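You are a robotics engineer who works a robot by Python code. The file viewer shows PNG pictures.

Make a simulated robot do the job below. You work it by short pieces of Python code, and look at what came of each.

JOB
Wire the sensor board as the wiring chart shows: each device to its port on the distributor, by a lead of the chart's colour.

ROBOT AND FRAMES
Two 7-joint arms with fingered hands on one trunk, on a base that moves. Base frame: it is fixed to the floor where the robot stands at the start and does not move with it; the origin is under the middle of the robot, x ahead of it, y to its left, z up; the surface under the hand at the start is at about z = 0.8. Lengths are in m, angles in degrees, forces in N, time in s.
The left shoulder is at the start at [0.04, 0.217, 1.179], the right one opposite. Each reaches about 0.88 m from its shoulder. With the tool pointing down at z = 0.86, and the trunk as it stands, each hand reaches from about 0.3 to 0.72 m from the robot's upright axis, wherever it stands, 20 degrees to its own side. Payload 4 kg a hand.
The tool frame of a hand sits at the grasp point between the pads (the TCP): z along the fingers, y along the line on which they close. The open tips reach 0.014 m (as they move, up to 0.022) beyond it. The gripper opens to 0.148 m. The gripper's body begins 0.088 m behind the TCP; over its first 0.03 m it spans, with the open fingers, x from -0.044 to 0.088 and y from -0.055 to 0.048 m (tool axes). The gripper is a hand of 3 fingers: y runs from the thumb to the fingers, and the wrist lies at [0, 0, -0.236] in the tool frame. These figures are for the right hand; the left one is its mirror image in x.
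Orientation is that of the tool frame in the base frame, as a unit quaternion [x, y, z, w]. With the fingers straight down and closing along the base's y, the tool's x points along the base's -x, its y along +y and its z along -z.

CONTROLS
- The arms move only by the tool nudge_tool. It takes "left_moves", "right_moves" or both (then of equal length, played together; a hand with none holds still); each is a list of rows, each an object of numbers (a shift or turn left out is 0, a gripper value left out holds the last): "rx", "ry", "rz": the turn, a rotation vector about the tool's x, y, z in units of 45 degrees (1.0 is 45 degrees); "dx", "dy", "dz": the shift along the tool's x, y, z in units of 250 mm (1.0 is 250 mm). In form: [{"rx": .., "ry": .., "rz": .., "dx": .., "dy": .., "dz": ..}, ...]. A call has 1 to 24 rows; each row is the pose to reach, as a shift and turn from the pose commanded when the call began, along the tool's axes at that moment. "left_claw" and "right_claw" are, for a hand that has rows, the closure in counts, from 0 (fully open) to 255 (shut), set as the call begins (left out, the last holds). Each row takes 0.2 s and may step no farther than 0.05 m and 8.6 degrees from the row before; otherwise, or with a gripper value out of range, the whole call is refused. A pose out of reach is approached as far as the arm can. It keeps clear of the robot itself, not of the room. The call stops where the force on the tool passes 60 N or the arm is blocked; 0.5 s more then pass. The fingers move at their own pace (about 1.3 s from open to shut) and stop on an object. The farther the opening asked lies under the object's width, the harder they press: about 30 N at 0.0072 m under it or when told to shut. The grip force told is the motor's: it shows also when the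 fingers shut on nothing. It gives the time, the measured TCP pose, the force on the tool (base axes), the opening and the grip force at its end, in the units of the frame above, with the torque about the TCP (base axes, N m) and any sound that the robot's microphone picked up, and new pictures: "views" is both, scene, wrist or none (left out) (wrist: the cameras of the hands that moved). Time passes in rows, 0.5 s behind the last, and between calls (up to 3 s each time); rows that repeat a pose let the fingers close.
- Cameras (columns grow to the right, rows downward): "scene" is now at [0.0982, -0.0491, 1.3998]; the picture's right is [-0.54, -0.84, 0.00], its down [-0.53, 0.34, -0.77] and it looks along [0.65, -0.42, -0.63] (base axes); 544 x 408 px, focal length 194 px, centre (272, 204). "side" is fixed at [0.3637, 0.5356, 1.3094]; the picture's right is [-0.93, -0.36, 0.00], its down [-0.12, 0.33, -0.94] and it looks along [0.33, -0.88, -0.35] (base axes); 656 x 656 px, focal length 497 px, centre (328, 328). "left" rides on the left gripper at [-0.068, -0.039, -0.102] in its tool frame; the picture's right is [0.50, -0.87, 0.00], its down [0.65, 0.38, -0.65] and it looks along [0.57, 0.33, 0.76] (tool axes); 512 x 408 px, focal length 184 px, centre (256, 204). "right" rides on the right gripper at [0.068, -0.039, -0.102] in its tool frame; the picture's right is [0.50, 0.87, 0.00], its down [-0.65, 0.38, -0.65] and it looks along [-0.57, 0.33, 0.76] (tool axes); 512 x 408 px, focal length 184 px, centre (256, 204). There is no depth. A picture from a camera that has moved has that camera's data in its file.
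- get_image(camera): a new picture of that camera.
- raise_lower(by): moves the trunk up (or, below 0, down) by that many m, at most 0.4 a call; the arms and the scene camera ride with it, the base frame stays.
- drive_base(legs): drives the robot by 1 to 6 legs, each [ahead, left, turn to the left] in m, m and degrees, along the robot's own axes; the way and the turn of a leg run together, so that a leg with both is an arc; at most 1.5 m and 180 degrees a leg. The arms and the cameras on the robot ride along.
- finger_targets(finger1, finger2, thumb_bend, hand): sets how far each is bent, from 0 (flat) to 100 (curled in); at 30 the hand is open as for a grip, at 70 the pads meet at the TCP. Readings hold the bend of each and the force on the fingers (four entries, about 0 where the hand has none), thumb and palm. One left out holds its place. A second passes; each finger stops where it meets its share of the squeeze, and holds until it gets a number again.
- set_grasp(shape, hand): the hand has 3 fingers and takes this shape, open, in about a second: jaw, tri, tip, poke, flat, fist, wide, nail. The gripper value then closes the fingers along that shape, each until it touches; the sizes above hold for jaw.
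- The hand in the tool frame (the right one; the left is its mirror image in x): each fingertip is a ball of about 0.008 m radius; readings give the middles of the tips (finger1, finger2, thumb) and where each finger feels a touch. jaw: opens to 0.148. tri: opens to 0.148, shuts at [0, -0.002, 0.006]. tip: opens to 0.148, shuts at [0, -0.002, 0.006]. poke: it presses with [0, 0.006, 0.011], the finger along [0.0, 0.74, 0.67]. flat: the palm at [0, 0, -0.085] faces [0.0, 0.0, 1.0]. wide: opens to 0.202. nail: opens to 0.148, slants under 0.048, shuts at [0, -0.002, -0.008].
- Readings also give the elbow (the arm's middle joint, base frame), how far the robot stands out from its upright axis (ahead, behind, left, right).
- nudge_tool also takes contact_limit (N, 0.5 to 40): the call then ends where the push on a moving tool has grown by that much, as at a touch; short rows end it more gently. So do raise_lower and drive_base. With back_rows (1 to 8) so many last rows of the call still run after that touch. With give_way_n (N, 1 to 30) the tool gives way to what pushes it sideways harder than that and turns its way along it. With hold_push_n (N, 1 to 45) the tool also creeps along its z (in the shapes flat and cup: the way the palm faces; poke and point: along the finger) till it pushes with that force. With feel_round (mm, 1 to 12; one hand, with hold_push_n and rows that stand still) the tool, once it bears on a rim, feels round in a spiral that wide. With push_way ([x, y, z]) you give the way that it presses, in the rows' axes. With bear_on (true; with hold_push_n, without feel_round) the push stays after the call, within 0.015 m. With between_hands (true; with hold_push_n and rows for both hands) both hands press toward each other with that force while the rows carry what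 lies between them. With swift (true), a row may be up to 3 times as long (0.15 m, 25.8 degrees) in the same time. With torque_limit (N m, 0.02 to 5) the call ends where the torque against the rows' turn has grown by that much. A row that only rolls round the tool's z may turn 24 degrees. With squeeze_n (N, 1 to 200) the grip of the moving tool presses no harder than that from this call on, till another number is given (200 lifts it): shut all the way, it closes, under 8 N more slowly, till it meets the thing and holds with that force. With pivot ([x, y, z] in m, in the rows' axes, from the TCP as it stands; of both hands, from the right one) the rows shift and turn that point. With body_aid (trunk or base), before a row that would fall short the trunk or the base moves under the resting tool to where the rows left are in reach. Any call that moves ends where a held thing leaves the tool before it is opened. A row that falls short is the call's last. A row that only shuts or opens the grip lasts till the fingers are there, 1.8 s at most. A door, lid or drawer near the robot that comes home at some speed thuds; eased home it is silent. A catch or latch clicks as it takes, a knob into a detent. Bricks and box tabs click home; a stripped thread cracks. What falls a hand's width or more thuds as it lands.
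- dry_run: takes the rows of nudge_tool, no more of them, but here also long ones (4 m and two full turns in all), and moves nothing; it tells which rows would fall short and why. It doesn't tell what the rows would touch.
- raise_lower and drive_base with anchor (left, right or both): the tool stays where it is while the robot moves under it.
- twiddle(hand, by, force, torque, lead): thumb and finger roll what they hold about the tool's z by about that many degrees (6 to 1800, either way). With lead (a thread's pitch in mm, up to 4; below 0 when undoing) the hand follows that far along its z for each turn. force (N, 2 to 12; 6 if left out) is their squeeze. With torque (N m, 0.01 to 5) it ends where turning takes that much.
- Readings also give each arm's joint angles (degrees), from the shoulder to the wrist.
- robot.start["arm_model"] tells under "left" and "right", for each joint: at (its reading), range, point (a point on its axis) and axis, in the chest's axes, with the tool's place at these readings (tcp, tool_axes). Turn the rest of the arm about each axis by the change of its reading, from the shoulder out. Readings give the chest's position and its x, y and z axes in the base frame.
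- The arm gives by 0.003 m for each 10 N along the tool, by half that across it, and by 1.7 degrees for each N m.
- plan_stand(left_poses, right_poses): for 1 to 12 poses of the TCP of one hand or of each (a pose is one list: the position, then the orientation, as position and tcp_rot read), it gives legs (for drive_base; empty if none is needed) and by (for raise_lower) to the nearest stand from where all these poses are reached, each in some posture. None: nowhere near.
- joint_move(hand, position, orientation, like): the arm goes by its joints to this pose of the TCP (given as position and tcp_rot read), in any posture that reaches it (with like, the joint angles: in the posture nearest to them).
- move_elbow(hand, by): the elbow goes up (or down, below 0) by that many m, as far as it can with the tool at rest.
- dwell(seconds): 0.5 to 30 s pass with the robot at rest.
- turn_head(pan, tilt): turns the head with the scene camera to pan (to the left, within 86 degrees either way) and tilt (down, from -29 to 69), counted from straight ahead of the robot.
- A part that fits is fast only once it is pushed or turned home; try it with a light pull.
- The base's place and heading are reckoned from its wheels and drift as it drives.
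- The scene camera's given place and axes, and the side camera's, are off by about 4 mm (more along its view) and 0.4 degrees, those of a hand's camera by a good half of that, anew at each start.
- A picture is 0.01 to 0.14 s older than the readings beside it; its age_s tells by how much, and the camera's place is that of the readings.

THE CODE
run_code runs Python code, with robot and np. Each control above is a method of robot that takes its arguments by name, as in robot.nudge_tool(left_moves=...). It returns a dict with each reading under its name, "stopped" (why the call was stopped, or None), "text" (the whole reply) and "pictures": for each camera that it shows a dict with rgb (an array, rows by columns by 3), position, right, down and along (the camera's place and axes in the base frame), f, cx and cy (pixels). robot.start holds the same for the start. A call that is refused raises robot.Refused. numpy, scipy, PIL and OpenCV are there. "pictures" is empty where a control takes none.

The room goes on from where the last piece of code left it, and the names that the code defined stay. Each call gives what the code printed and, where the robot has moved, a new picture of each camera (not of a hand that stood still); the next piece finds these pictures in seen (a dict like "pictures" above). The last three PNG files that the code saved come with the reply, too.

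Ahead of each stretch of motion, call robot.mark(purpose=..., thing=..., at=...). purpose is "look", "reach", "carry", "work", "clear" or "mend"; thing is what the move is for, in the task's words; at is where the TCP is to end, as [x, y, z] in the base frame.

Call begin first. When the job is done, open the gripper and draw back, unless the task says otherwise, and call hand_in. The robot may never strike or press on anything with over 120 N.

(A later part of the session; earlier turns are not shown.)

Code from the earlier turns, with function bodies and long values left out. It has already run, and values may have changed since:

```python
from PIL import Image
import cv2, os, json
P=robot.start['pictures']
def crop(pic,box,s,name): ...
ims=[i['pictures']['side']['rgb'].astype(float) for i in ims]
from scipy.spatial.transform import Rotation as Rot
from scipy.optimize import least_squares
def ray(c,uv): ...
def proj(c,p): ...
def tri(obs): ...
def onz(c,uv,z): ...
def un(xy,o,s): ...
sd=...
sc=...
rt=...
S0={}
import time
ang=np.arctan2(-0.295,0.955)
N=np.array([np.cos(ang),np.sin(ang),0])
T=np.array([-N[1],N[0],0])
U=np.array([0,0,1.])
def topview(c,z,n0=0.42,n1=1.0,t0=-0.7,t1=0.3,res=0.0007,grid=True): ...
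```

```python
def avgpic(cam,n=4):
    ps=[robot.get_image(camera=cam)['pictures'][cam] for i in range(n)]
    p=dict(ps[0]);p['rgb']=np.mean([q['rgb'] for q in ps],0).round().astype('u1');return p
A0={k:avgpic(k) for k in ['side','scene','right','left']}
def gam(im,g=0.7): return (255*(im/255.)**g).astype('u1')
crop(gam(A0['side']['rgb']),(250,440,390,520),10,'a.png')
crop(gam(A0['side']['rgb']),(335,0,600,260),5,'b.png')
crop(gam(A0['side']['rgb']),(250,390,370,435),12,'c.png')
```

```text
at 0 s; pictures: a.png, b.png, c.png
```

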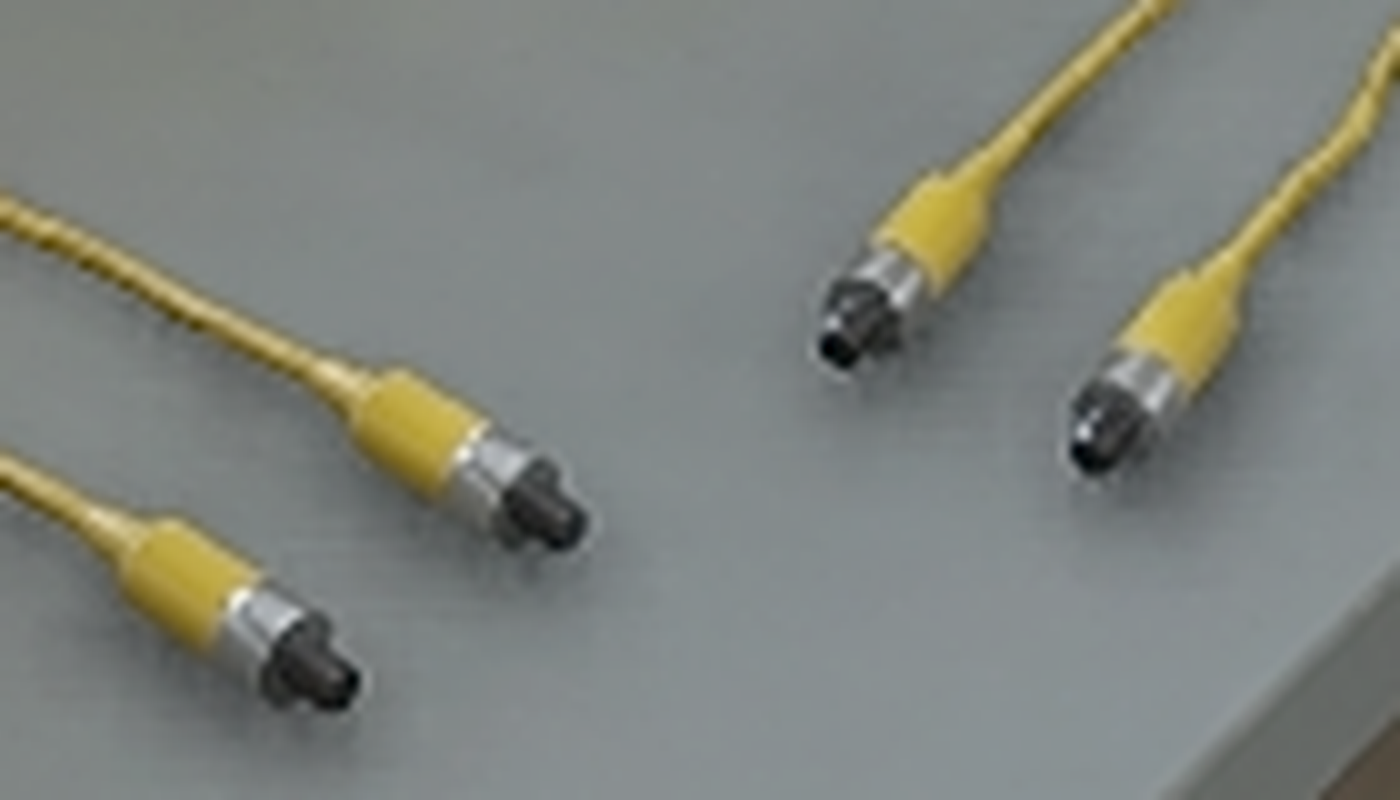

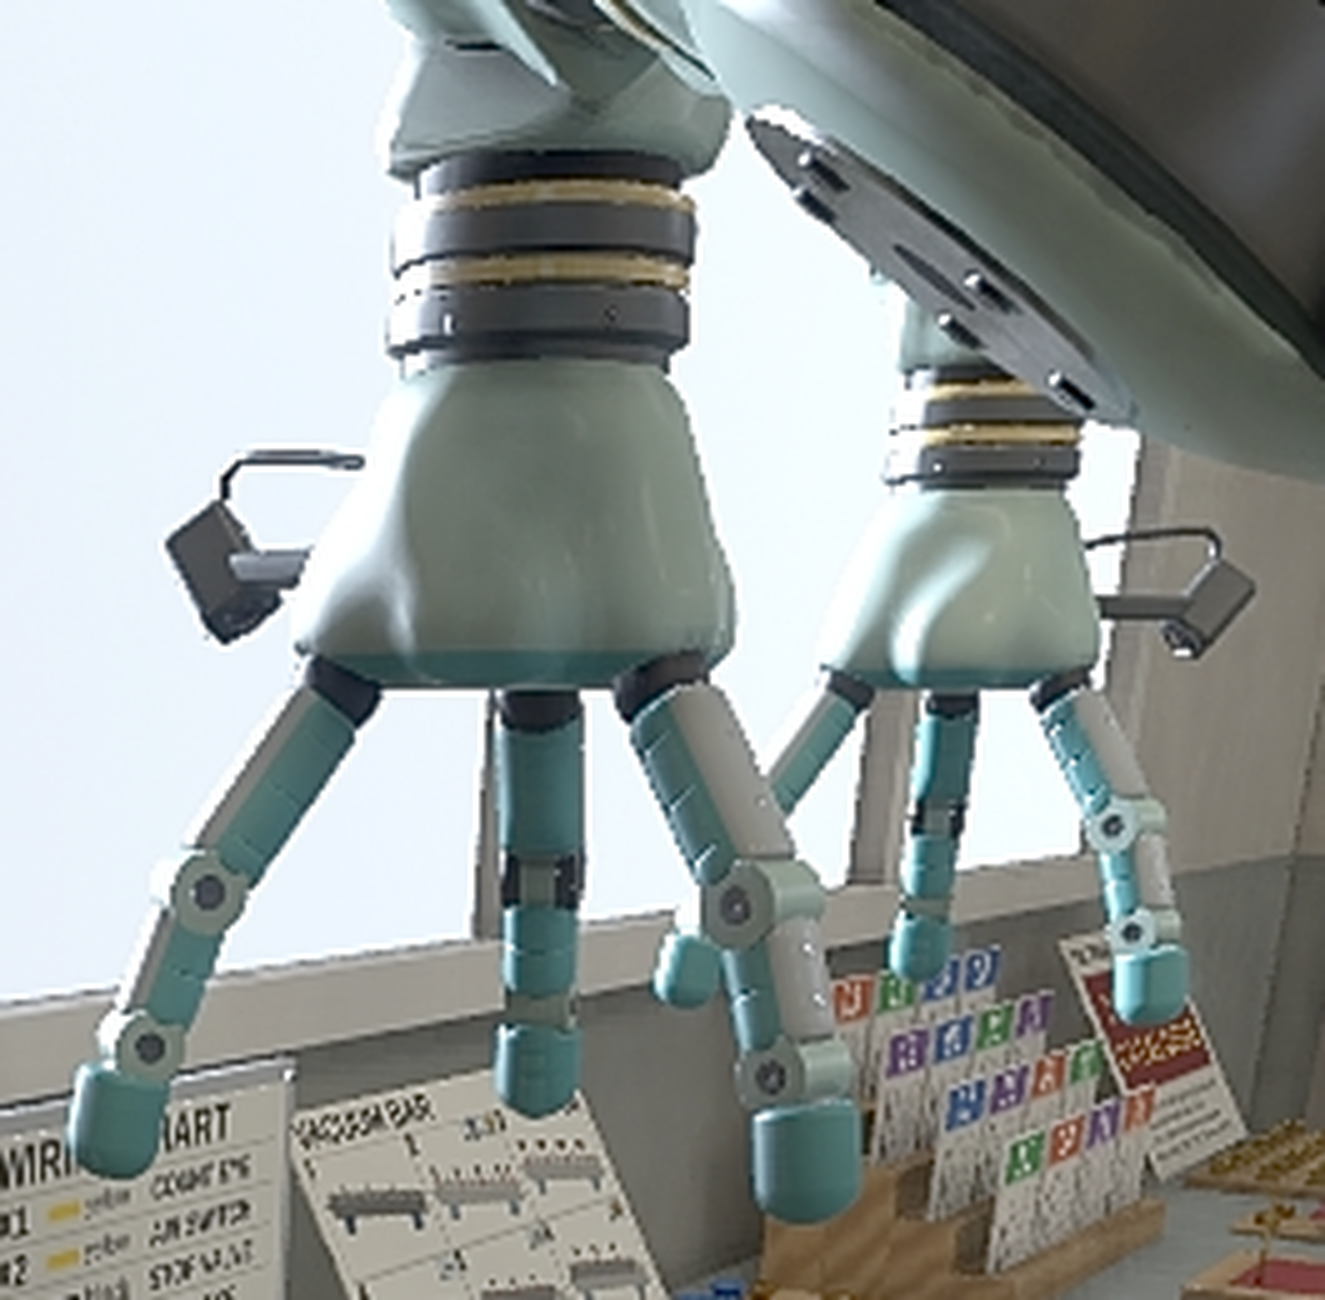

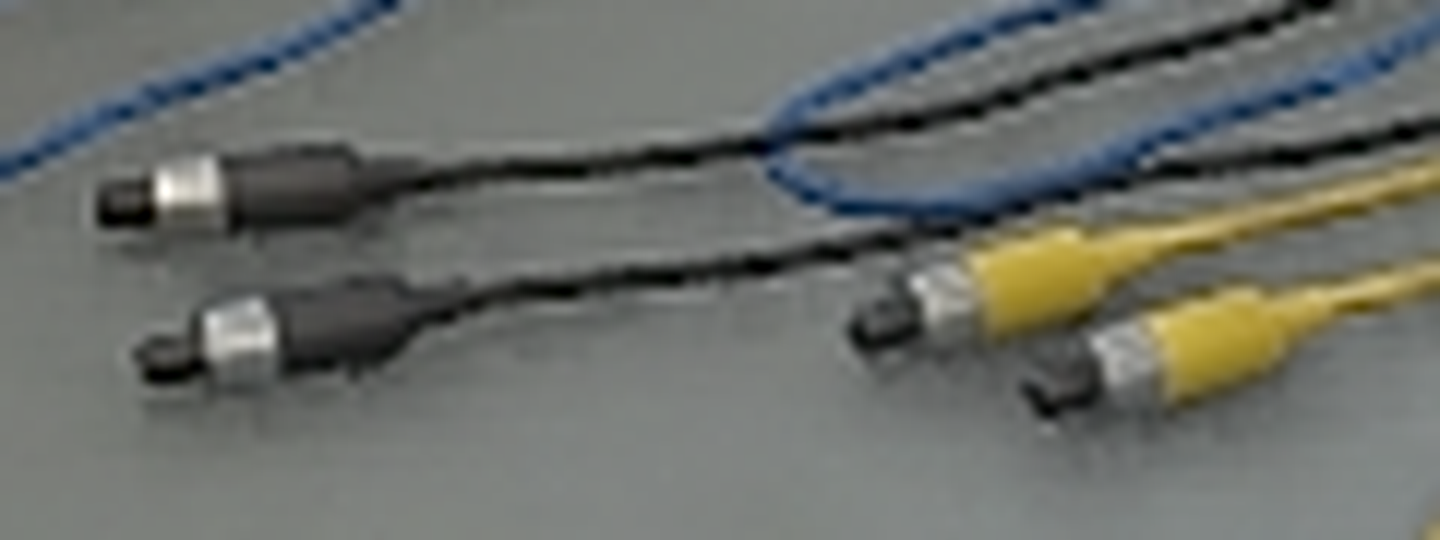

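```python
def adj(c,x):
    R=Rot.from_rotvec(x[3:6]);d=dict(c)
    d['position']=np.array(c['position'])+x[:3]
    M=np.array([c['right'],c['down'],c['along']],float);u,s,vt=np.linalg.svd(M);M=u@vt
    for k,v in zip(['right','down','along'],M): d[k]=R.apply(v)
    return d
LOW=['X%d'%i for i in range(1,10)];UP=['LOAD','COUNT','PICK','AIR','PUSH','STOP','LIFT','BEACON','HORN']
def sock(b,k):
    a,n,t,pitch,zl,zu,dn=b
    Nn=np.array([np.cos(a),np.sin(a),0]);Tt=np.array([-Nn[1],Nn[0],0])
    if k in LOW: return Nn*n+Tt*(t-pitch*LOW.index(k))+U*zl
    return Nn*(n+dn)+Tt*(t-pitch*UP.index(k))+U*zu
# nut centres picked in top views (px): side, scene, right
nuts=[((151,545),(148,551),(151,552)),((220,547),(215,553),(220,554)),((328,575),(316,588),(327,585)),((336,642),(322,655),(333,654)),
((435,229),(424,252),(432,240)),((395,288),(382,306),(389,297)),((506,405),(496,423),(503,413)),((511,457),(497,467),(506,461)),
((754,598),(735,615),(743,608)),((761,667),(740,683),(748,677)),((1200,382),(1176,408),(1196,395)),((1241,437),(1213,465),(1238,454)),
((843,149),(824,183),(838,160)),((837,216),(814,250),(829,229)),((1007,428),(984,454),(1002,441)),((982,481),(960,505),(978,492))]
def tv2w(xy,z=0.808,n1=1.0,t1=0.3,res=0.0007): return (n1-xy[1]*res)*N+(t1-xy[0]*res)*T+z*U
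cams=['side','scene','right']
nuv=[[proj(P[k],tv2w(q)) for k,q in zip(cams,r)] for r in nuts]
def res(x):
    C={k:adj(P[k],x[6*i:6*i+6]) for i,k in enumerate(cams)}
    b=x[18:25];zt=x[25];pts=x[26:].reshape(-1,2);r=[]
    for k in sd:
        p=sock(b,k);r+=list((proj(C['side'],p)-un(sd[k],(100,230),6))/0.25)
        if k in sc:r+=list((proj(C['scene'],p)-un(sc[k],(150,110),5))/0.35)
        if k in rt:r+=list((proj(C['right'],p)-un(rt[k],(0,0),4))/0.35)
    for p,uvs in zip(pts,nuv):
        for k,uv in zip(cams,uvs): r+=list((proj(C[k],np.r_[p,zt])-uv)/0.6)
    for i,(sp,sr) in enumerate([(0.004,0.4),(0.004,0.4),(0.0025,0.25)]):
        r+=list(x[6*i:6*i+3]/sp)+list(x[6*i+3:6*i+6]/np.radians(sr))
    return np.array(r)
x0=np.r_[np.zeros(18),ang,0.959,0.174,0.066,0.86,0.968,0,0.808,np.array([tv2w(r[2])[:2] for r in nuts]).ravel()]
r=least_squares(res,x0,x_scale=0.001)
X=r.x;print(np.sqrt(np.mean(r.fun**2)))
for i,k in enumerate(cams):print(k,X[6*i:6*i+3]*1000,np.degrees(X[6*i+3:6*i+6]))
print(np.degrees(X[18]),X[19:26])
print(np.sqrt(np.diag(np.linalg.inv(r.jac.T@r.jac)))[18:26])
BA0=X.copy()
# arm model
AM=robot.start['arm_model']
def fk(h,q,full=False):
    m=AM[h];R=np.eye(3);p=np.zeros(3);pts=[];axs=[]
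    for i in range(7):
        a=np.array(m['axis'][i]);a=a/np.linalg.norm(a);o=np.array(m['point'][i])
        pts.append(R@o+p);axs.append(R@a)
        th=np.radians(q[i]-m['at'][i]);K=np.array([[0,-a[2],a[1]],[a[2],0,-a[0]],[-a[1],a[0],0]])
        Ri=np.eye(3)+np.sin(th)*K+(1-np.cos(th))*K@K
        p=R@(o-Ri@o)+p;R=R@Ri
    tp=R@np.array(m['tcp'])+p;tR=R@np.array(m['tool_axes']).T
    return (tp,tR,np.array(pts),np.array(axs)) if full else (tp,tR)
print(fk('left',AM['left']['at']))
print(robot.start['text'][-600:])
```

```text
0.4820566500628261
side [ 2.2488 -1.7788 -1.0699] [ 0.0116  0.1767 -0.3484]
scene [-4.5189  1.0398  3.1889] [-0.6186 -0.27    0.0792]
right [ 0.8867  0.2887 -0.8278] [ 0.1584 -0.041   0.1547]
-17.605267240678707 [0.9549 0.1767 0.0655 0.8609 0.9697 0.0002 0.812 ]
[0.0035 0.0044 0.0032 0.0003 0.0036 0.0032 0.0005 0.0036]
(array([ 0.4427, -0.0288,  0.053 ]), array([[-1.    , -0.0002,  0.0066],
       [-0.0003,  1.    , -0.0028],
       [-0.0066, -0.0028, -1.    ]]))
ht_grasp_force: 0.2
right_shape: jaw
right_bend: [30.0, 30.0, 30.0]
right_finger forces: [0.0, 0.0, 0.0, 0.0, 0.0, 0.0]
right_fingertips: [[0.0706, 0.041, 0.006], [-0.0709, 0.0409, 0.0062], [-0.0003, -0.0817, 0.0053]]
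right_joint angles: [-6.3, 131.9, 21.1, 97.6, -85.5, 115.5, 71.3]
right_elbow: [0.0945, -0.4814, 1.428]
trunk travel left (down, up): [-0.35, 0.156]
robot x, y, heading: [0.0018, 0.0004, -0.1]
stands out: [0.546, 0.276, 0.281, 0.562]
chest position: [0.0035, -0.002, 1.1789]
chest axes: [[1.0, 0.0, -0.0037], [0.0, 1.0, 0.0018], [0.0037, -0.0018, 1.0]]
head pan, tilt: [-32.5, 39.0]
at 0 s; pictures: none, as the robot has not moved
```

```python
ang=X[18];N=np.array([np.cos(ang),np.sin(ang),0]);T=np.array([-N[1],N[0],0])
def W(n,t,z): return N*n+T*t+U*z
def B(p): p=np.asarray(p);return np.stack([p@N,p@T,p[...,2]],-1)
def Rz(a): return Rot.from_euler('z',a,degrees=True).as_matrix()
def gripR(head,th,roll=0,spin=0):
    # head: plug heading in board frame; th: tilt from straight down; roll: about plug axis; spin: about tool z
    t=np.radians(th);z=np.array([np.sin(t),0,-np.cos(t)]);y=np.array([-np.cos(t),0,-np.sin(t)]);x=np.cross(y,z)
    return Rz(np.degrees(ang)+head)@Rot.from_euler('x',roll,degrees=True).as_matrix()@np.c_[x,y,z]@Rz(spin)
def ik(h,p,R,q0,it=60):
    lim=np.array(AM[h]['range']);q=np.array(q0,float)
    for k in range(it):
        tp,tR,pts,axs=fk(h,q,True)
        e=np.r_[p-tp,0.3*Rot.from_matrix(R@tR.T).as_rotvec()]
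        if np.linalg.norm(e)<3e-4:return q,True
        J=np.r_[np.cross(axs,tp-pts).T,0.3*axs.T]
        e=e*min(1,0.15/np.linalg.norm(e))
        w=np.ones(7)
        for _ in range(3):
            Jw=J*w;dq=np.degrees(w*(Jw.T@np.linalg.solve(Jw@Jw.T+1e-4*np.eye(6),e)))
            bad=((q+dq<lim[:,0])|(q+dq>lim[:,1]))&(w>0)&((q-lim[:,0]<0.5)|(lim[:,1]-q<0.5))
            if not bad.any():break
            w[bad]=0
        q=np.clip(q+dq,lim[:,0],lim[:,1])
    return q,False
def tochest(stand,p,R):
    n,t,hd,zc=stand;Rc=Rz(np.degrees(ang)+hd);return Rc.T@(p-W(n,t,zc)),Rc.T@R
rng=np.random.default_rng(0)
def sols(h,stand,p,R,n=16):
    pc,Rc=tochest(stand,p,R);lim=np.array(AM[h]['range']);out=[]
    for i in range(n):
        q,ok=ik(h,pc,Rc,lim[:,0]+(lim[:,1]-lim[:,0])*(0.15+0.7*rng.random(7)))
        if ok: out.append((min((q-lim[:,0]).min(),(lim[:,1]-q).min()),q,fk(h,q,True)[2][3]))
    return sorted(out,key=lambda s:-s[0])
t0=time.time()
stand=(0.2,0.15,0,1.18)
for nm,p,R in [('X2',W(0.93,0.11,0.87),gripR(0,50)),('Y2',W(0.6,0.06,0.815),gripR(100,50)),('K1',W(0.8,0.02,0.815),gripR(55,50)),('Y1',W(0.63,0.145,0.815),gripR(180,50)),('Y1',W(0.63,0.145,0.815),gripR(180,30))]:
  for h in ['right','left']:
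    s=sols(h,stand,p,R)
    print(nm,h,len(s))
    for m,q,e in s[:3]:print('   ',round(m),q.round(),e.round(2))
print(time.time()-t0)
for z in (0.2,0.3,0.4):print(z,onz(P['scene'],(270,321),z),onz(P['scene'],(130,405),z),onz(P['scene'],(320,350),z))
```

```text
X2 right 8
    34 [  78.   11. -100.   69.   49.  -67.  -79.] [ 0.39 -0.26 -0.08]
    34 [ 66.  11. -78.  69.  42. -75. -91.] [ 0.37 -0.25 -0.14]
    13 [  94.    3. -134.   69.   57.  -50.  -60.] [ 0.4  -0.21  0.01]
X2 left 6
    18 [  59.   -5.  -58.   56.   27.  -78. -102.] [ 0.35  0.16 -0.17]
    11 [  92.  -10. -136.   56. -138.   50.   89.] [ 0.39  0.14 -0.01]
    9 [  84.   -4. -115.   56. -155.   61.   74.] [ 0.39  0.17 -0.05]
Y2 right 10
    41 [  35.   43.  -49.  103. -107.   81.  -86.] [ 0.22 -0.44 -0.22]
    34 [  23.   30.  -25.  103. -130.  107.  -97.] [ 0.19 -0.39 -0.28]
    24 [ 26.  35. -32. 103. 118. -98. 148.] [ 0.2  -0.41 -0.26]
Y2 left 0
K1 right 14
    55 [  52.   42.  -68.   87. -109.   41.  -35.] [ 0.27 -0.44 -0.17]
    54 [  51.   42.  -66.   87. -110.   43.  -36.] [ 0.27 -0.44 -0.17]
    33 [  34.   30.  -33.   87. -131.   69.  -52.] [ 0.24 -0.38 -0.25]
K1 left 0
Y1 right 0
Y1 left 0
Y1 right 3
    26 [  65.    6.  -75.   65.  138. -134.  110.] [ 0.37 -0.22 -0.15]
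    9 [  71.    6.  -87.   65. -124.  122. -163.] [ 0.38 -0.23 -0.12]
    1 [  64.    5.  -74.   65. -144.  136. -171.] [ 0.37 -0.22 -0.15]
Y1 left 5
    18 [  79.    4. -103.   63.  146. -108.   91.] [ 0.39  0.21 -0.08]
    15 [  85.    1. -117.   63.  -85.   97. -157.] [ 0.4   0.2  -0.04]
    10 [  71.    4.  -88.   63. -122.  121. -162.] [ 0.38  0.22 -0.11]
9.73337984085083
0.2 [ 0.4652 -0.2701  0.2   ] [0.5102 0.4131 0.2   ] [ 0.2149 -0.4135  0.2   ]
0.3 [ 0.4346 -0.2517  0.3   ] [0.4758 0.3746 0.3   ] [ 0.2052 -0.3831  0.3   ]
0.4 [ 0.404  -0.2333  0.4   ] [0.4415 0.336  0.4   ] [ 0.1954 -0.3527  0.4   ]
at 0 s; pictures: none, as the robot has not moved
```

```python
def cost(h,q):
    lim=np.array(AM[h]['range']);m=np.minimum(q-lim[:,0],lim[:,1]-q)
    return min(m.min(),abs(q[5])-10,q[3]-15)
def best(h,stand,p,R,seeds):
    pc,Rc=tochest(stand,p,R);out=[]
    for s in seeds:
        q,ok=ik(h,pc,Rc,s,40)
        if ok: out.append((cost(h,q),q))
    return max(out,key=lambda a:a[0]) if out else (-99,np.zeros(7))
seedsR=[[50,35,-60,85,-110,60,-50],[40,20,-40,80,-140,80,-20],[65,15,-75,70,-170,70,60],[60,10,-70,70,170,70,90],[30,40,-40,100,-110,100,-90]]
PS={'K1':(W(0.82,-0.005,0.815),gripR(52,55)),'X3':(W(0.93,0.046,0.865),gripR(0,55)),'X1':(W(0.93,0.177,0.865),gripR(0,55)),'X4':(W(0.93,-0.02,0.865),gripR(0,55)),
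'Y3':(W(0.705,-0.065,0.815),gripR(65,55)),'Y2':(W(0.595,0.05,0.815),gripR(100,55)),'U1':(W(0.93,0.177,0.975),gripR(0,55)),'U4':(W(0.93,-0.02,0.975),gripR(0,55))}
for stand in [(0.2,0.14,0,1.18),(0.2,0.22,0,1.18),(0.2,0.14,15,1.18),(0.2,0.05,15,1.18),(0.2,0.14,0,1.1)]:
    print(stand)
    for k,(p,R) in PS.items():
        c,q=best('right',stand,p,R,seedsR);print('  ',k,round(c),q.round(),(fk('right',q,True)[2][3]+[0,0,stand[3]]).round(2))
```

```text
(0.2, 0.14, 0, 1.18)
   K1 40 [  34.   31.  -32.   82. -124.   60.  -54.] [ 0.24 -0.39  0.93]
   X3 1 [  97.    5. -146.   76. -163.   48.  115.] [ 0.4  -0.23  1.2 ]
   X1 11 [  89.   -7. -134.   60. -153.   55.   96.] [ 0.39 -0.15  1.16]
   X4 0 [ 42.  13. -32.  79. 164.  72.  12.] [ 0.29 -0.28  0.93]
   Y3 48 [  18.   41.  -19.   96. -114.   74.  -75.] [ 0.15 -0.45  0.92]
   Y2 43 [  30.   41.  -44.  101. -104.   82.  -91.] [ 0.2  -0.44  0.94]
   U1 18 [ 101.   -3. -127.   69. -146.   60.   86.] [ 0.4  -0.17  1.23]
   U4 6 [ 103.   24. -127.   88. -158.   54.   86.] [ 0.37 -0.34  1.24]
(0.2, 0.22, 0, 1.18)
   K1 51 [  34.   37.  -29.   77. -113.   63.  -67.] [ 0.23 -0.42  0.95]
   X3 0 [ 40.  12. -27.  80. 164.  72.   7.] [ 0.29 -0.28  0.92]
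   X1 4 [  95.   -0. -143.   71. -158.   50.  110.] [ 0.4  -0.2   1.19]
   X4 0 [ 36.   4.  -1.  80. 164.  72. -19.] [ 0.27 -0.24  0.9 ]
   Y3 58 [ 21.  52. -25.  86. -95.  70. -87.] [ 0.15 -0.49  0.97]
   Y2 48 [  28.   49.  -41.   96.  -97.   87. -104.] [ 0.18 -0.48  0.97]
   U1 14 [ 105.    6. -133.   80. -150.   56.   93.] [ 0.39 -0.23  1.26]
   U4 5 [ 45.   7.  -5.  88. 159.  93. -23.] [ 0.31 -0.26  0.95]
(0.2, 0.14, 15, 1.18)
   K1 41 [  16.   47.  -20.   95. -120.   51.  -43.] [ 0.13 -0.48  0.95]
   X3 0 [ 47.  35. -54.  92. 164.  83.  41.] [ 0.28 -0.4   0.98]
   X1 3 [  96.    9. -141.   79. -161.   63.  110.] [ 0.4  -0.25  1.2 ]
   X4 0 [ 32.  32. -27.  95. 164.  80.  20.] [ 0.23 -0.4   0.93]
   Y3 39 [  -9.   52.    2.  105. -104.   62.  -70.] [ 0.03 -0.5   0.96]
   Y2 33 [ 23.  65. -51. 111. -82.  53. -87.] [ 0.12 -0.54  1.03]
   U1 10 [ 108.   13. -137.   87. -152.   66.   99.] [ 0.38 -0.28  1.27]
   U4 1 [ 42.  33. -24. 103. 163. 100.   8.] [ 0.26 -0.41  0.97]
(0.2, 0.05, 15, 1.18)
   K1 29 [  32.   48.  -47.   98. -133.   39.  -12.] [ 0.19 -0.47  0.97]
   X3 1 [ 58.  26. -70.  84. 163.  87.  51.] [ 0.33 -0.35  1.01]
   X1 10 [  91.   -2. -137.   63. -151.   63.  101.] [ 0.4  -0.18  1.17]
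   X4 0 [ 51.  33. -61.  91. 164.  84.  45.] [ 0.29 -0.39  0.99]
   Y3 32 [   0.   45.   -8.  112. -122.   62.  -53.] [ 0.07 -0.47  0.92]
   Y2 31 [  18.   46.  -36.  113. -110.   69.  -71.] [ 0.14 -0.46  0.94]
   U1 12 [ 105.    1. -135.   72. -143.   66.   94.] [ 0.39 -0.2   1.25]
   U4 3 [ 110.   29. -138.   98. -161.   65.   98.] [ 0.35 -0.37  1.28]
(0.2, 0.14, 0, 1.1)
   K1 42 [  49.   42.  -52.   91. -115.   52.  -35.] [ 0.26 -0.44  0.93]
   X3 8 [ 105.   10. -138.   83. -156.   51.  102.] [ 0.39 -0.26  1.17]
   X1 16 [  99.   -5. -130.   68. -148.   58.   90.] [ 0.4  -0.16  1.14]
   X4 3 [ 100.   23. -129.   86. -161.   53.   90.] [ 0.38 -0.34  1.15]
   Y3 40 [  24.   45.  -17.  104. -115.   80.  -65.] [ 0.17 -0.47  0.87]
   Y2 34 [ 47.  50. -59. 110. -90.  72. -79.] [ 0.23 -0.48  0.94]
   U1 18 [ 111.   -4. -129.   71. -133.   58.   81.] [ 0.38 -0.17  1.22]
   U4 6 [ 57.  11. -25.  89. 158. 105.  -8.] [ 0.35 -0.27  0.93]
at 0 s; pictures: none, as the robot has not moved
```

```python
SP={'right':-120,'left':120}
def GR(h,head,th=55,roll=0): return gripR(head,th,roll,SP[h])
seeds2=[[50,35,-60,85,90,-60,-60],[40,20,-40,80,60,-80,0],[65,15,-75,70,45,-70,40],[30,40,-40,100,118,-100,-90],[65,6,-75,65,138,-134,-130]]
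h='right'
PS={'K1':(W(0.82,-0.005,0.815),GR(h,52)),'X3':(W(0.93,0.046,0.865),GR(h,0)),'X1':(W(0.93,0.177,0.865),GR(h,0)),'X4':(W(0.93,-0.02,0.865),GR(h,0)),'X6':(W(0.93,-0.15,0.865),GR(h,0)),
'Y3':(W(0.705,-0.065,0.815),GR(h,65)),'Y2':(W(0.595,0.05,0.815),GR(h,100)),'K2':(W(0.575,-0.24,0.815),GR(h,90)),'Y1':(W(0.635,0.145,0.815),GR(h,180,35)),'Y1_45':(W(0.635,0.145,0.815),GR(h,180,45)),'U1':(W(0.93,0.177,0.975),GR(h,0)),'U4':(W(0.93,-0.02,0.975),GR(h,0))}
for stand in [(0.2,0.14,0,1.18),(0.2,0.22,0,1.18),(0.2,0.22,-15,1.18),(0.2,0.3,-15,1.25)]:
    print(stand)
    for k,(p,R) in PS.items():
        c,q=best('right',stand,p,R,seeds2);print('  ',k,round(c),q.round(),(fk('right',q,True)[2][3]+[0,0,stand[3]]).round(2))
```

```text
(0.2, 0.14, 0, 1.18)
   K1 46 [ 30.  23. -18.  82.  85. -73.  38.] [ 0.23 -0.35  0.9 ]
   X3 31 [ 45.   8. -41.  76.  21. -75. 122.] [ 0.31 -0.25  0.94]
   X1 15 [ 50.  -8. -45.  60.  10. -73. 130.] [ 0.33 -0.14  0.97]
   X4 39 [ 44.  16. -39.  79.  27. -72. 119.] [ 0.3  -0.3   0.94]
   X6 51 [ 44.  31. -38.  79.  37. -61. 108.] [ 0.28 -0.39  0.97]
   Y3 48 [ 18.  39. -16.  96. 107. -78.  28.] [ 0.15 -0.44  0.91]
   Y2 42 [ 24.  35. -31. 101. 122. -96.  23.] [ 0.18 -0.41  0.91]
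   K2 11 [  14.   63.  -22.   76.  153. -103.   -8.] [ 0.11 -0.53  1.02]
   Y1 21 [  64.    0.  -72.   53.  143. -143.  -10.] [ 0.37 -0.19  1.03]
   Y1_45 9 [  67.   -9.  -74.   28.  155. -153.  -16.] [ 0.37 -0.13  1.05]
   U1 15 [ 58.  -8. -42.  69.  23. -91. 131.] [ 0.35 -0.15  1.01]
   U4 41 [ 53.  18. -38.  88.  40. -90. 123.] [ 0.33 -0.31  0.99]
(0.2, 0.22, 0, 1.18)
   K1 53 [ 31.  30. -16.  77.  96. -74.  29.] [ 0.22 -0.39  0.92]
   X3 41 [ 44.  18. -39.  80.  28. -71. 118.] [ 0.3  -0.31  0.95]
   X1 25 [ 47.   2. -42.  71.  17. -75. 125.] [ 0.32 -0.21  0.95]
   X4 49 [ 44.  26. -38.  80.  33. -66. 113.] [ 0.29 -0.36  0.96]
   X6 49 [ 38.  26. -12.  73.  43. -62.  80.] [ 0.26 -0.37  0.94]
   Y3 45 [ 18.  46. -14.  86. 119. -80.  17.] [ 0.14 -0.47  0.94]
   Y2 32 [  18.   34.  -13.   96.  132. -117.   25.] [ 0.16 -0.41  0.9 ]
   K2 2 [  25.   63.  -28.   54.  162. -121.  -12.] [ 0.14 -0.53  1.03]
   Y1 17 [  69.   13.  -85.   64.  147. -130.  -20.] [ 0.38 -0.27  1.06]
   Y1_45 3 [  66.    6.  -79.   46.  161. -152.  -13.] [ 0.37 -0.23  1.04]
   U1 26 [ 55.   3. -40.  80.  30. -94. 128.] [ 0.35 -0.21  0.99]
   U4 51 [ 53.  28. -37.  88.  46. -83. 117.] [ 0.31 -0.37  1.  ]
(0.2, 0.22, -15, 1.18)
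   K1 43 [ 53.  23. -56.  58. 114. -57.  15.] [ 0.32 -0.33  0.99]
   X3 23 [ 53.   0. -47.  60.  26. -59. 108.] [ 0.34 -0.19  0.98]
   X1 8 [ 54. -15. -51.  49.  14. -60. 119.] [ 0.33 -0.1   1.  ]
   X4 30 [ 53.   7. -46.  61.  32. -56. 101.] [ 0.34 -0.24  0.98]
   X6 36 [ 54.  13. -34.  51.  46. -48.  75.] [ 0.34 -0.28  0.99]
   Y3 48 [ 36.  28. -25.  72. 116. -92.  17.] [ 0.25 -0.38  0.93]
   Y2 32 [  38.   27.  -41.   83.  132. -109.   15.] [ 0.26 -0.36  0.93]
   K2 7 [  53.   41.  -43.   34.  157. -135.   -8.] [ 0.28 -0.44  1.02]
   Y1 11 [  71.  -12.  -88.   35.  147. -138.  -33.] [ 0.37 -0.11  1.07]
   Y1_45 -99 [0. 0. 0. 0. 0. 0. 0.] [ 0.07 -0.22  0.82]
   U1 9 [ 62. -14. -48.  60.  27. -78. 121.] [ 0.35 -0.11  1.03]
   U4 32 [ 61.   9. -44.  70.  43. -73. 107.] [ 0.36 -0.25  1.02]
(0.2, 0.3, -15, 1.25)
   K1 -99 [0. 0. 0. 0. 0. 0. 0.] [ 0.07 -0.22  0.89]
   X3 28 [ 51.   5. -46.  48.  27. -40.  95.] [ 0.33 -0.22  1.04]
   X1 15 [ 50.  -8. -49.  44.  12. -45. 111.] [ 0.32 -0.14  1.04]
   X4 26 [ 49.   3. -24.  43.  33. -40.  68.] [ 0.33 -0.22  1.03]
   X6 -99 [0. 0. 0. 0. 0. 0. 0.] [ 0.07 -0.22  0.89]
   Y3 24 [ 44.  27. -26.  39. 122. -96.  -8.] [ 0.29 -0.37  1.03]
   Y2 28 [  39.   29.  -42.   61.  136. -113.   -4.] [ 0.26 -0.37  1.01]
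   K2 -99 [0. 0. 0. 0. 0. 0. 0.] [ 0.07 -0.22  0.89]
   Y1 8 [  65.   -9.  -81.   23.  129. -133.  -52.] [ 0.36 -0.13  1.1 ]
   Y1_45 -99 [0. 0. 0. 0. 0. 0. 0.] [ 0.07 -0.22  0.89]
   U1 18 [ 55.  -5. -48.  62.  26. -68. 114.] [ 0.35 -0.16  1.06]
   U4 38 [ 57.  15. -45.  62.  44. -56.  94.] [ 0.35 -0.29  1.08]
at 0 s; pictures: none, as the robot has not moved
```

```python
ST=dict(robot.start)
def upd(r):
    global ST
    for k,v in r.items():
        if k not in('pictures',): ST[k]=v
    return r
def pose(h): return np.array(ST[h+'_position'],float),Rot.from_quat(ST[h+'_tcp_rot']).as_matrix()
def leg_to(n,t,hd=0):
    x,y,a=ST['robot x, y, heading'];d=Rz(a).T@(W(n,t,0)-[x,y,0]);dth=np.degrees(ang)+hd-a;th=np.radians(dth)
    V=np.eye(2) if abs(th)<1e-4 else np.array([[np.sin(th),-(1-np.cos(th))],[1-np.cos(th),np.sin(th)]])/th
    v=np.linalg.solve(V,d[:2]);return [float(v[0]),float(v[1]),float(dth)]
leg=leg_to(0.2,0.18);print(leg)
robot.mark(purpose='reach',thing='stand in front of the sensor board',at=list(W(0.567,-0.232,1.229)))
r=upd(robot.drive_base(legs=[leg]));print(r['text'])
print(B(np.r_[ST['robot x, y, heading'][:2],0]))
```

```text
[0.22421533330827886, 0.14737031789760743, -17.505267240678705]
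clock: 2.8
left_position: [0.6689, -0.0564, 1.228]
left_tcp_rot: [0.15, 0.989, 0.001, 0.0]
left_force: [-0.2, 0.1, -0.1]
left_torque: [-0.02, 0.0, -0.04]
left_width: 0.1478
left_grasp_force: 0.1
left_shape: jaw
left_bend: [30.0, 30.0, 30.0]
left_finger forces: [0.0, 0.0, 0.1, 0.0, 0.1, 0.0]
left_fingertips: [[-0.0711, 0.0407, 0.0061], [0.0708, 0.0414, 0.0059], [0.0001, -0.0816, 0.0057]]
left_joint angles: [126.0, 4.5, -91.5, 72.9, -100.6, 126.6, -63.5]
left_elbow: [0.634, 0.2169, 1.395]
right_position: [0.474, -0.3904, 1.2296]
right_tcp_rot: [0.151, 0.988, 0.002, 0.0]
right_force: [-0.4, 0.5, 0.0]
right_torque: [0.02, 0.0, -0.01]
right_width: 0.1479
right_grasp_force: 0.1
right_shape: jaw
right_bend: [30.0, 30.0, 30.0]
right_finger forces: [0.0, 0.0, 0.0, 0.0, 0.1, 0.0]
right_fingertips: [[0.0706, 0.041, 0.006], [-0.0709, 0.0409, 0.0062], [-0.0003, -0.0817, 0.0053]]
right_joint angles: [-6.3, 131.8, 21.1, 97.6, -85.5, 115.6, 71.2]
right_elbow: [0.199, -0.3768, 1.4246]
trunk travel left (down, up): [-0.35, 0.156]
robot x, y, heading: [0.2456, 0.1104, -17.2]
stands out: [0.545, 0.276, 0.28, 0.563]
chest position: [0.2517, 0.107, 1.1787]
chest axes: [[0.9547, -0.2975, -0.003], [0.2975, 0.9547, 0.0023], [0.0022, -0.0031, 1.0]]
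head pan, tilt: [-32.5, 39.0]
[0.2007 0.1795 0.    ]
at 3 s; pictures: scene, right, left, side
```

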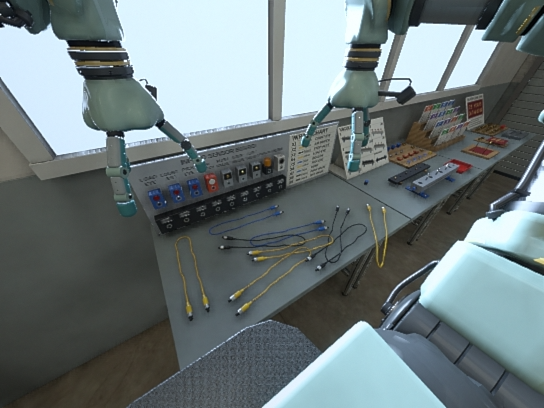

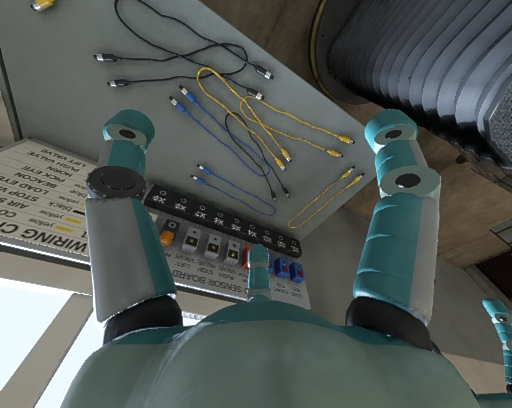

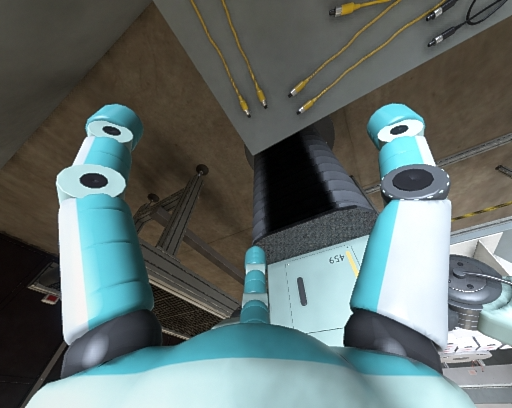

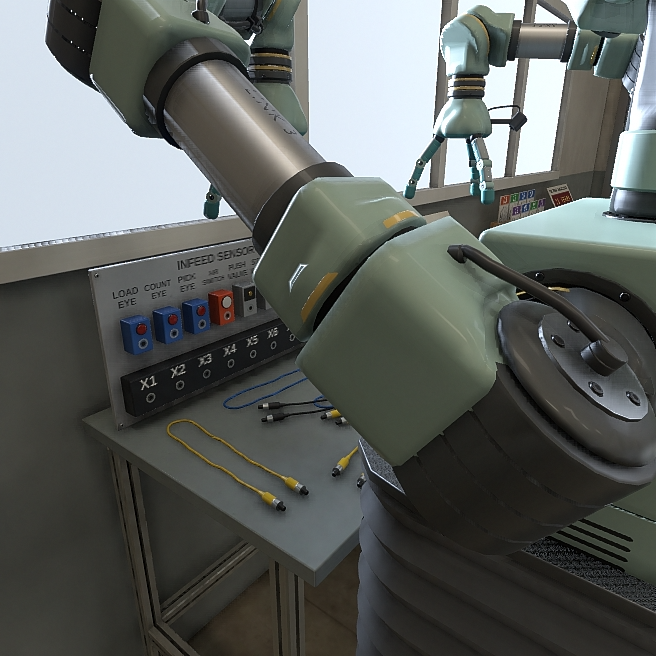

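```python
def camfix(c,e):
    # e: mount error in the camera's own axes (shift, rotvec)
    M=np.array([c['right'],c['down'],c['along']],float);u,s,vt=np.linalg.svd(M);M=u@vt
    d=dict(c);d['position']=np.array(c['position'])+M.T@e[:3]
    M2=Rot.from_rotvec(e[3:]).as_matrix().T@M
    d['right'],d['down'],d['along']=M2
    return d
CE={}
for i,k in enumerate(cams):
    M=np.array([P[k]['right'],P[k]['down'],P[k]['along']]);CE[k]=np.r_[M@X[6*i:6*i+3],M@X[6*i+3:6*i+6]]
CE['left']=np.zeros(6)
BRD=X[18:25].copy()
def faceview(c,n=None,t0=-0.42,t1=0.24,z0=0.8,z1=1.04,res=0.00045,marks=True):
    n=BRD[1] if n is None else n
    zs=np.arange(z1,z0,-res);ts=np.arange(t1,t0,-res)
    G=n*N+ts[None,:,None]*T+zs[:,None,None]*U
    uv=proj(c,G)-0.5
    im=cv2.remap(np.ascontiguousarray(c['rgb']),uv[...,0].astype('f4'),uv[...,1].astype('f4'),cv2.INTER_CUBIC)
    im=gam(im)
    if marks:
        for k in LOW+UP:
            b=B(sock(BRD,k));cv2.drawMarker(im,(int((t1-b[1])/res),int((z1-b[2])/res)),(0,255,0),cv2.MARKER_CROSS,8,1)
    return im
A1={k:avgpic(k) for k in ['side','scene','right','left']}
Image.fromarray(np.vstack([faceview(camfix(A1[k],CE[k])) for k in ['scene','right']])).save('a.png')
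Image.fromarray(topview(camfix(A1['scene'],CE['scene']),0.812)).save('b.png')
Image.fromarray(topview(camfix(A1['right'],CE['right']),0.812)).save('c.png')
```

```text
at 3 s; pictures: a.png, b.png, c.png
```

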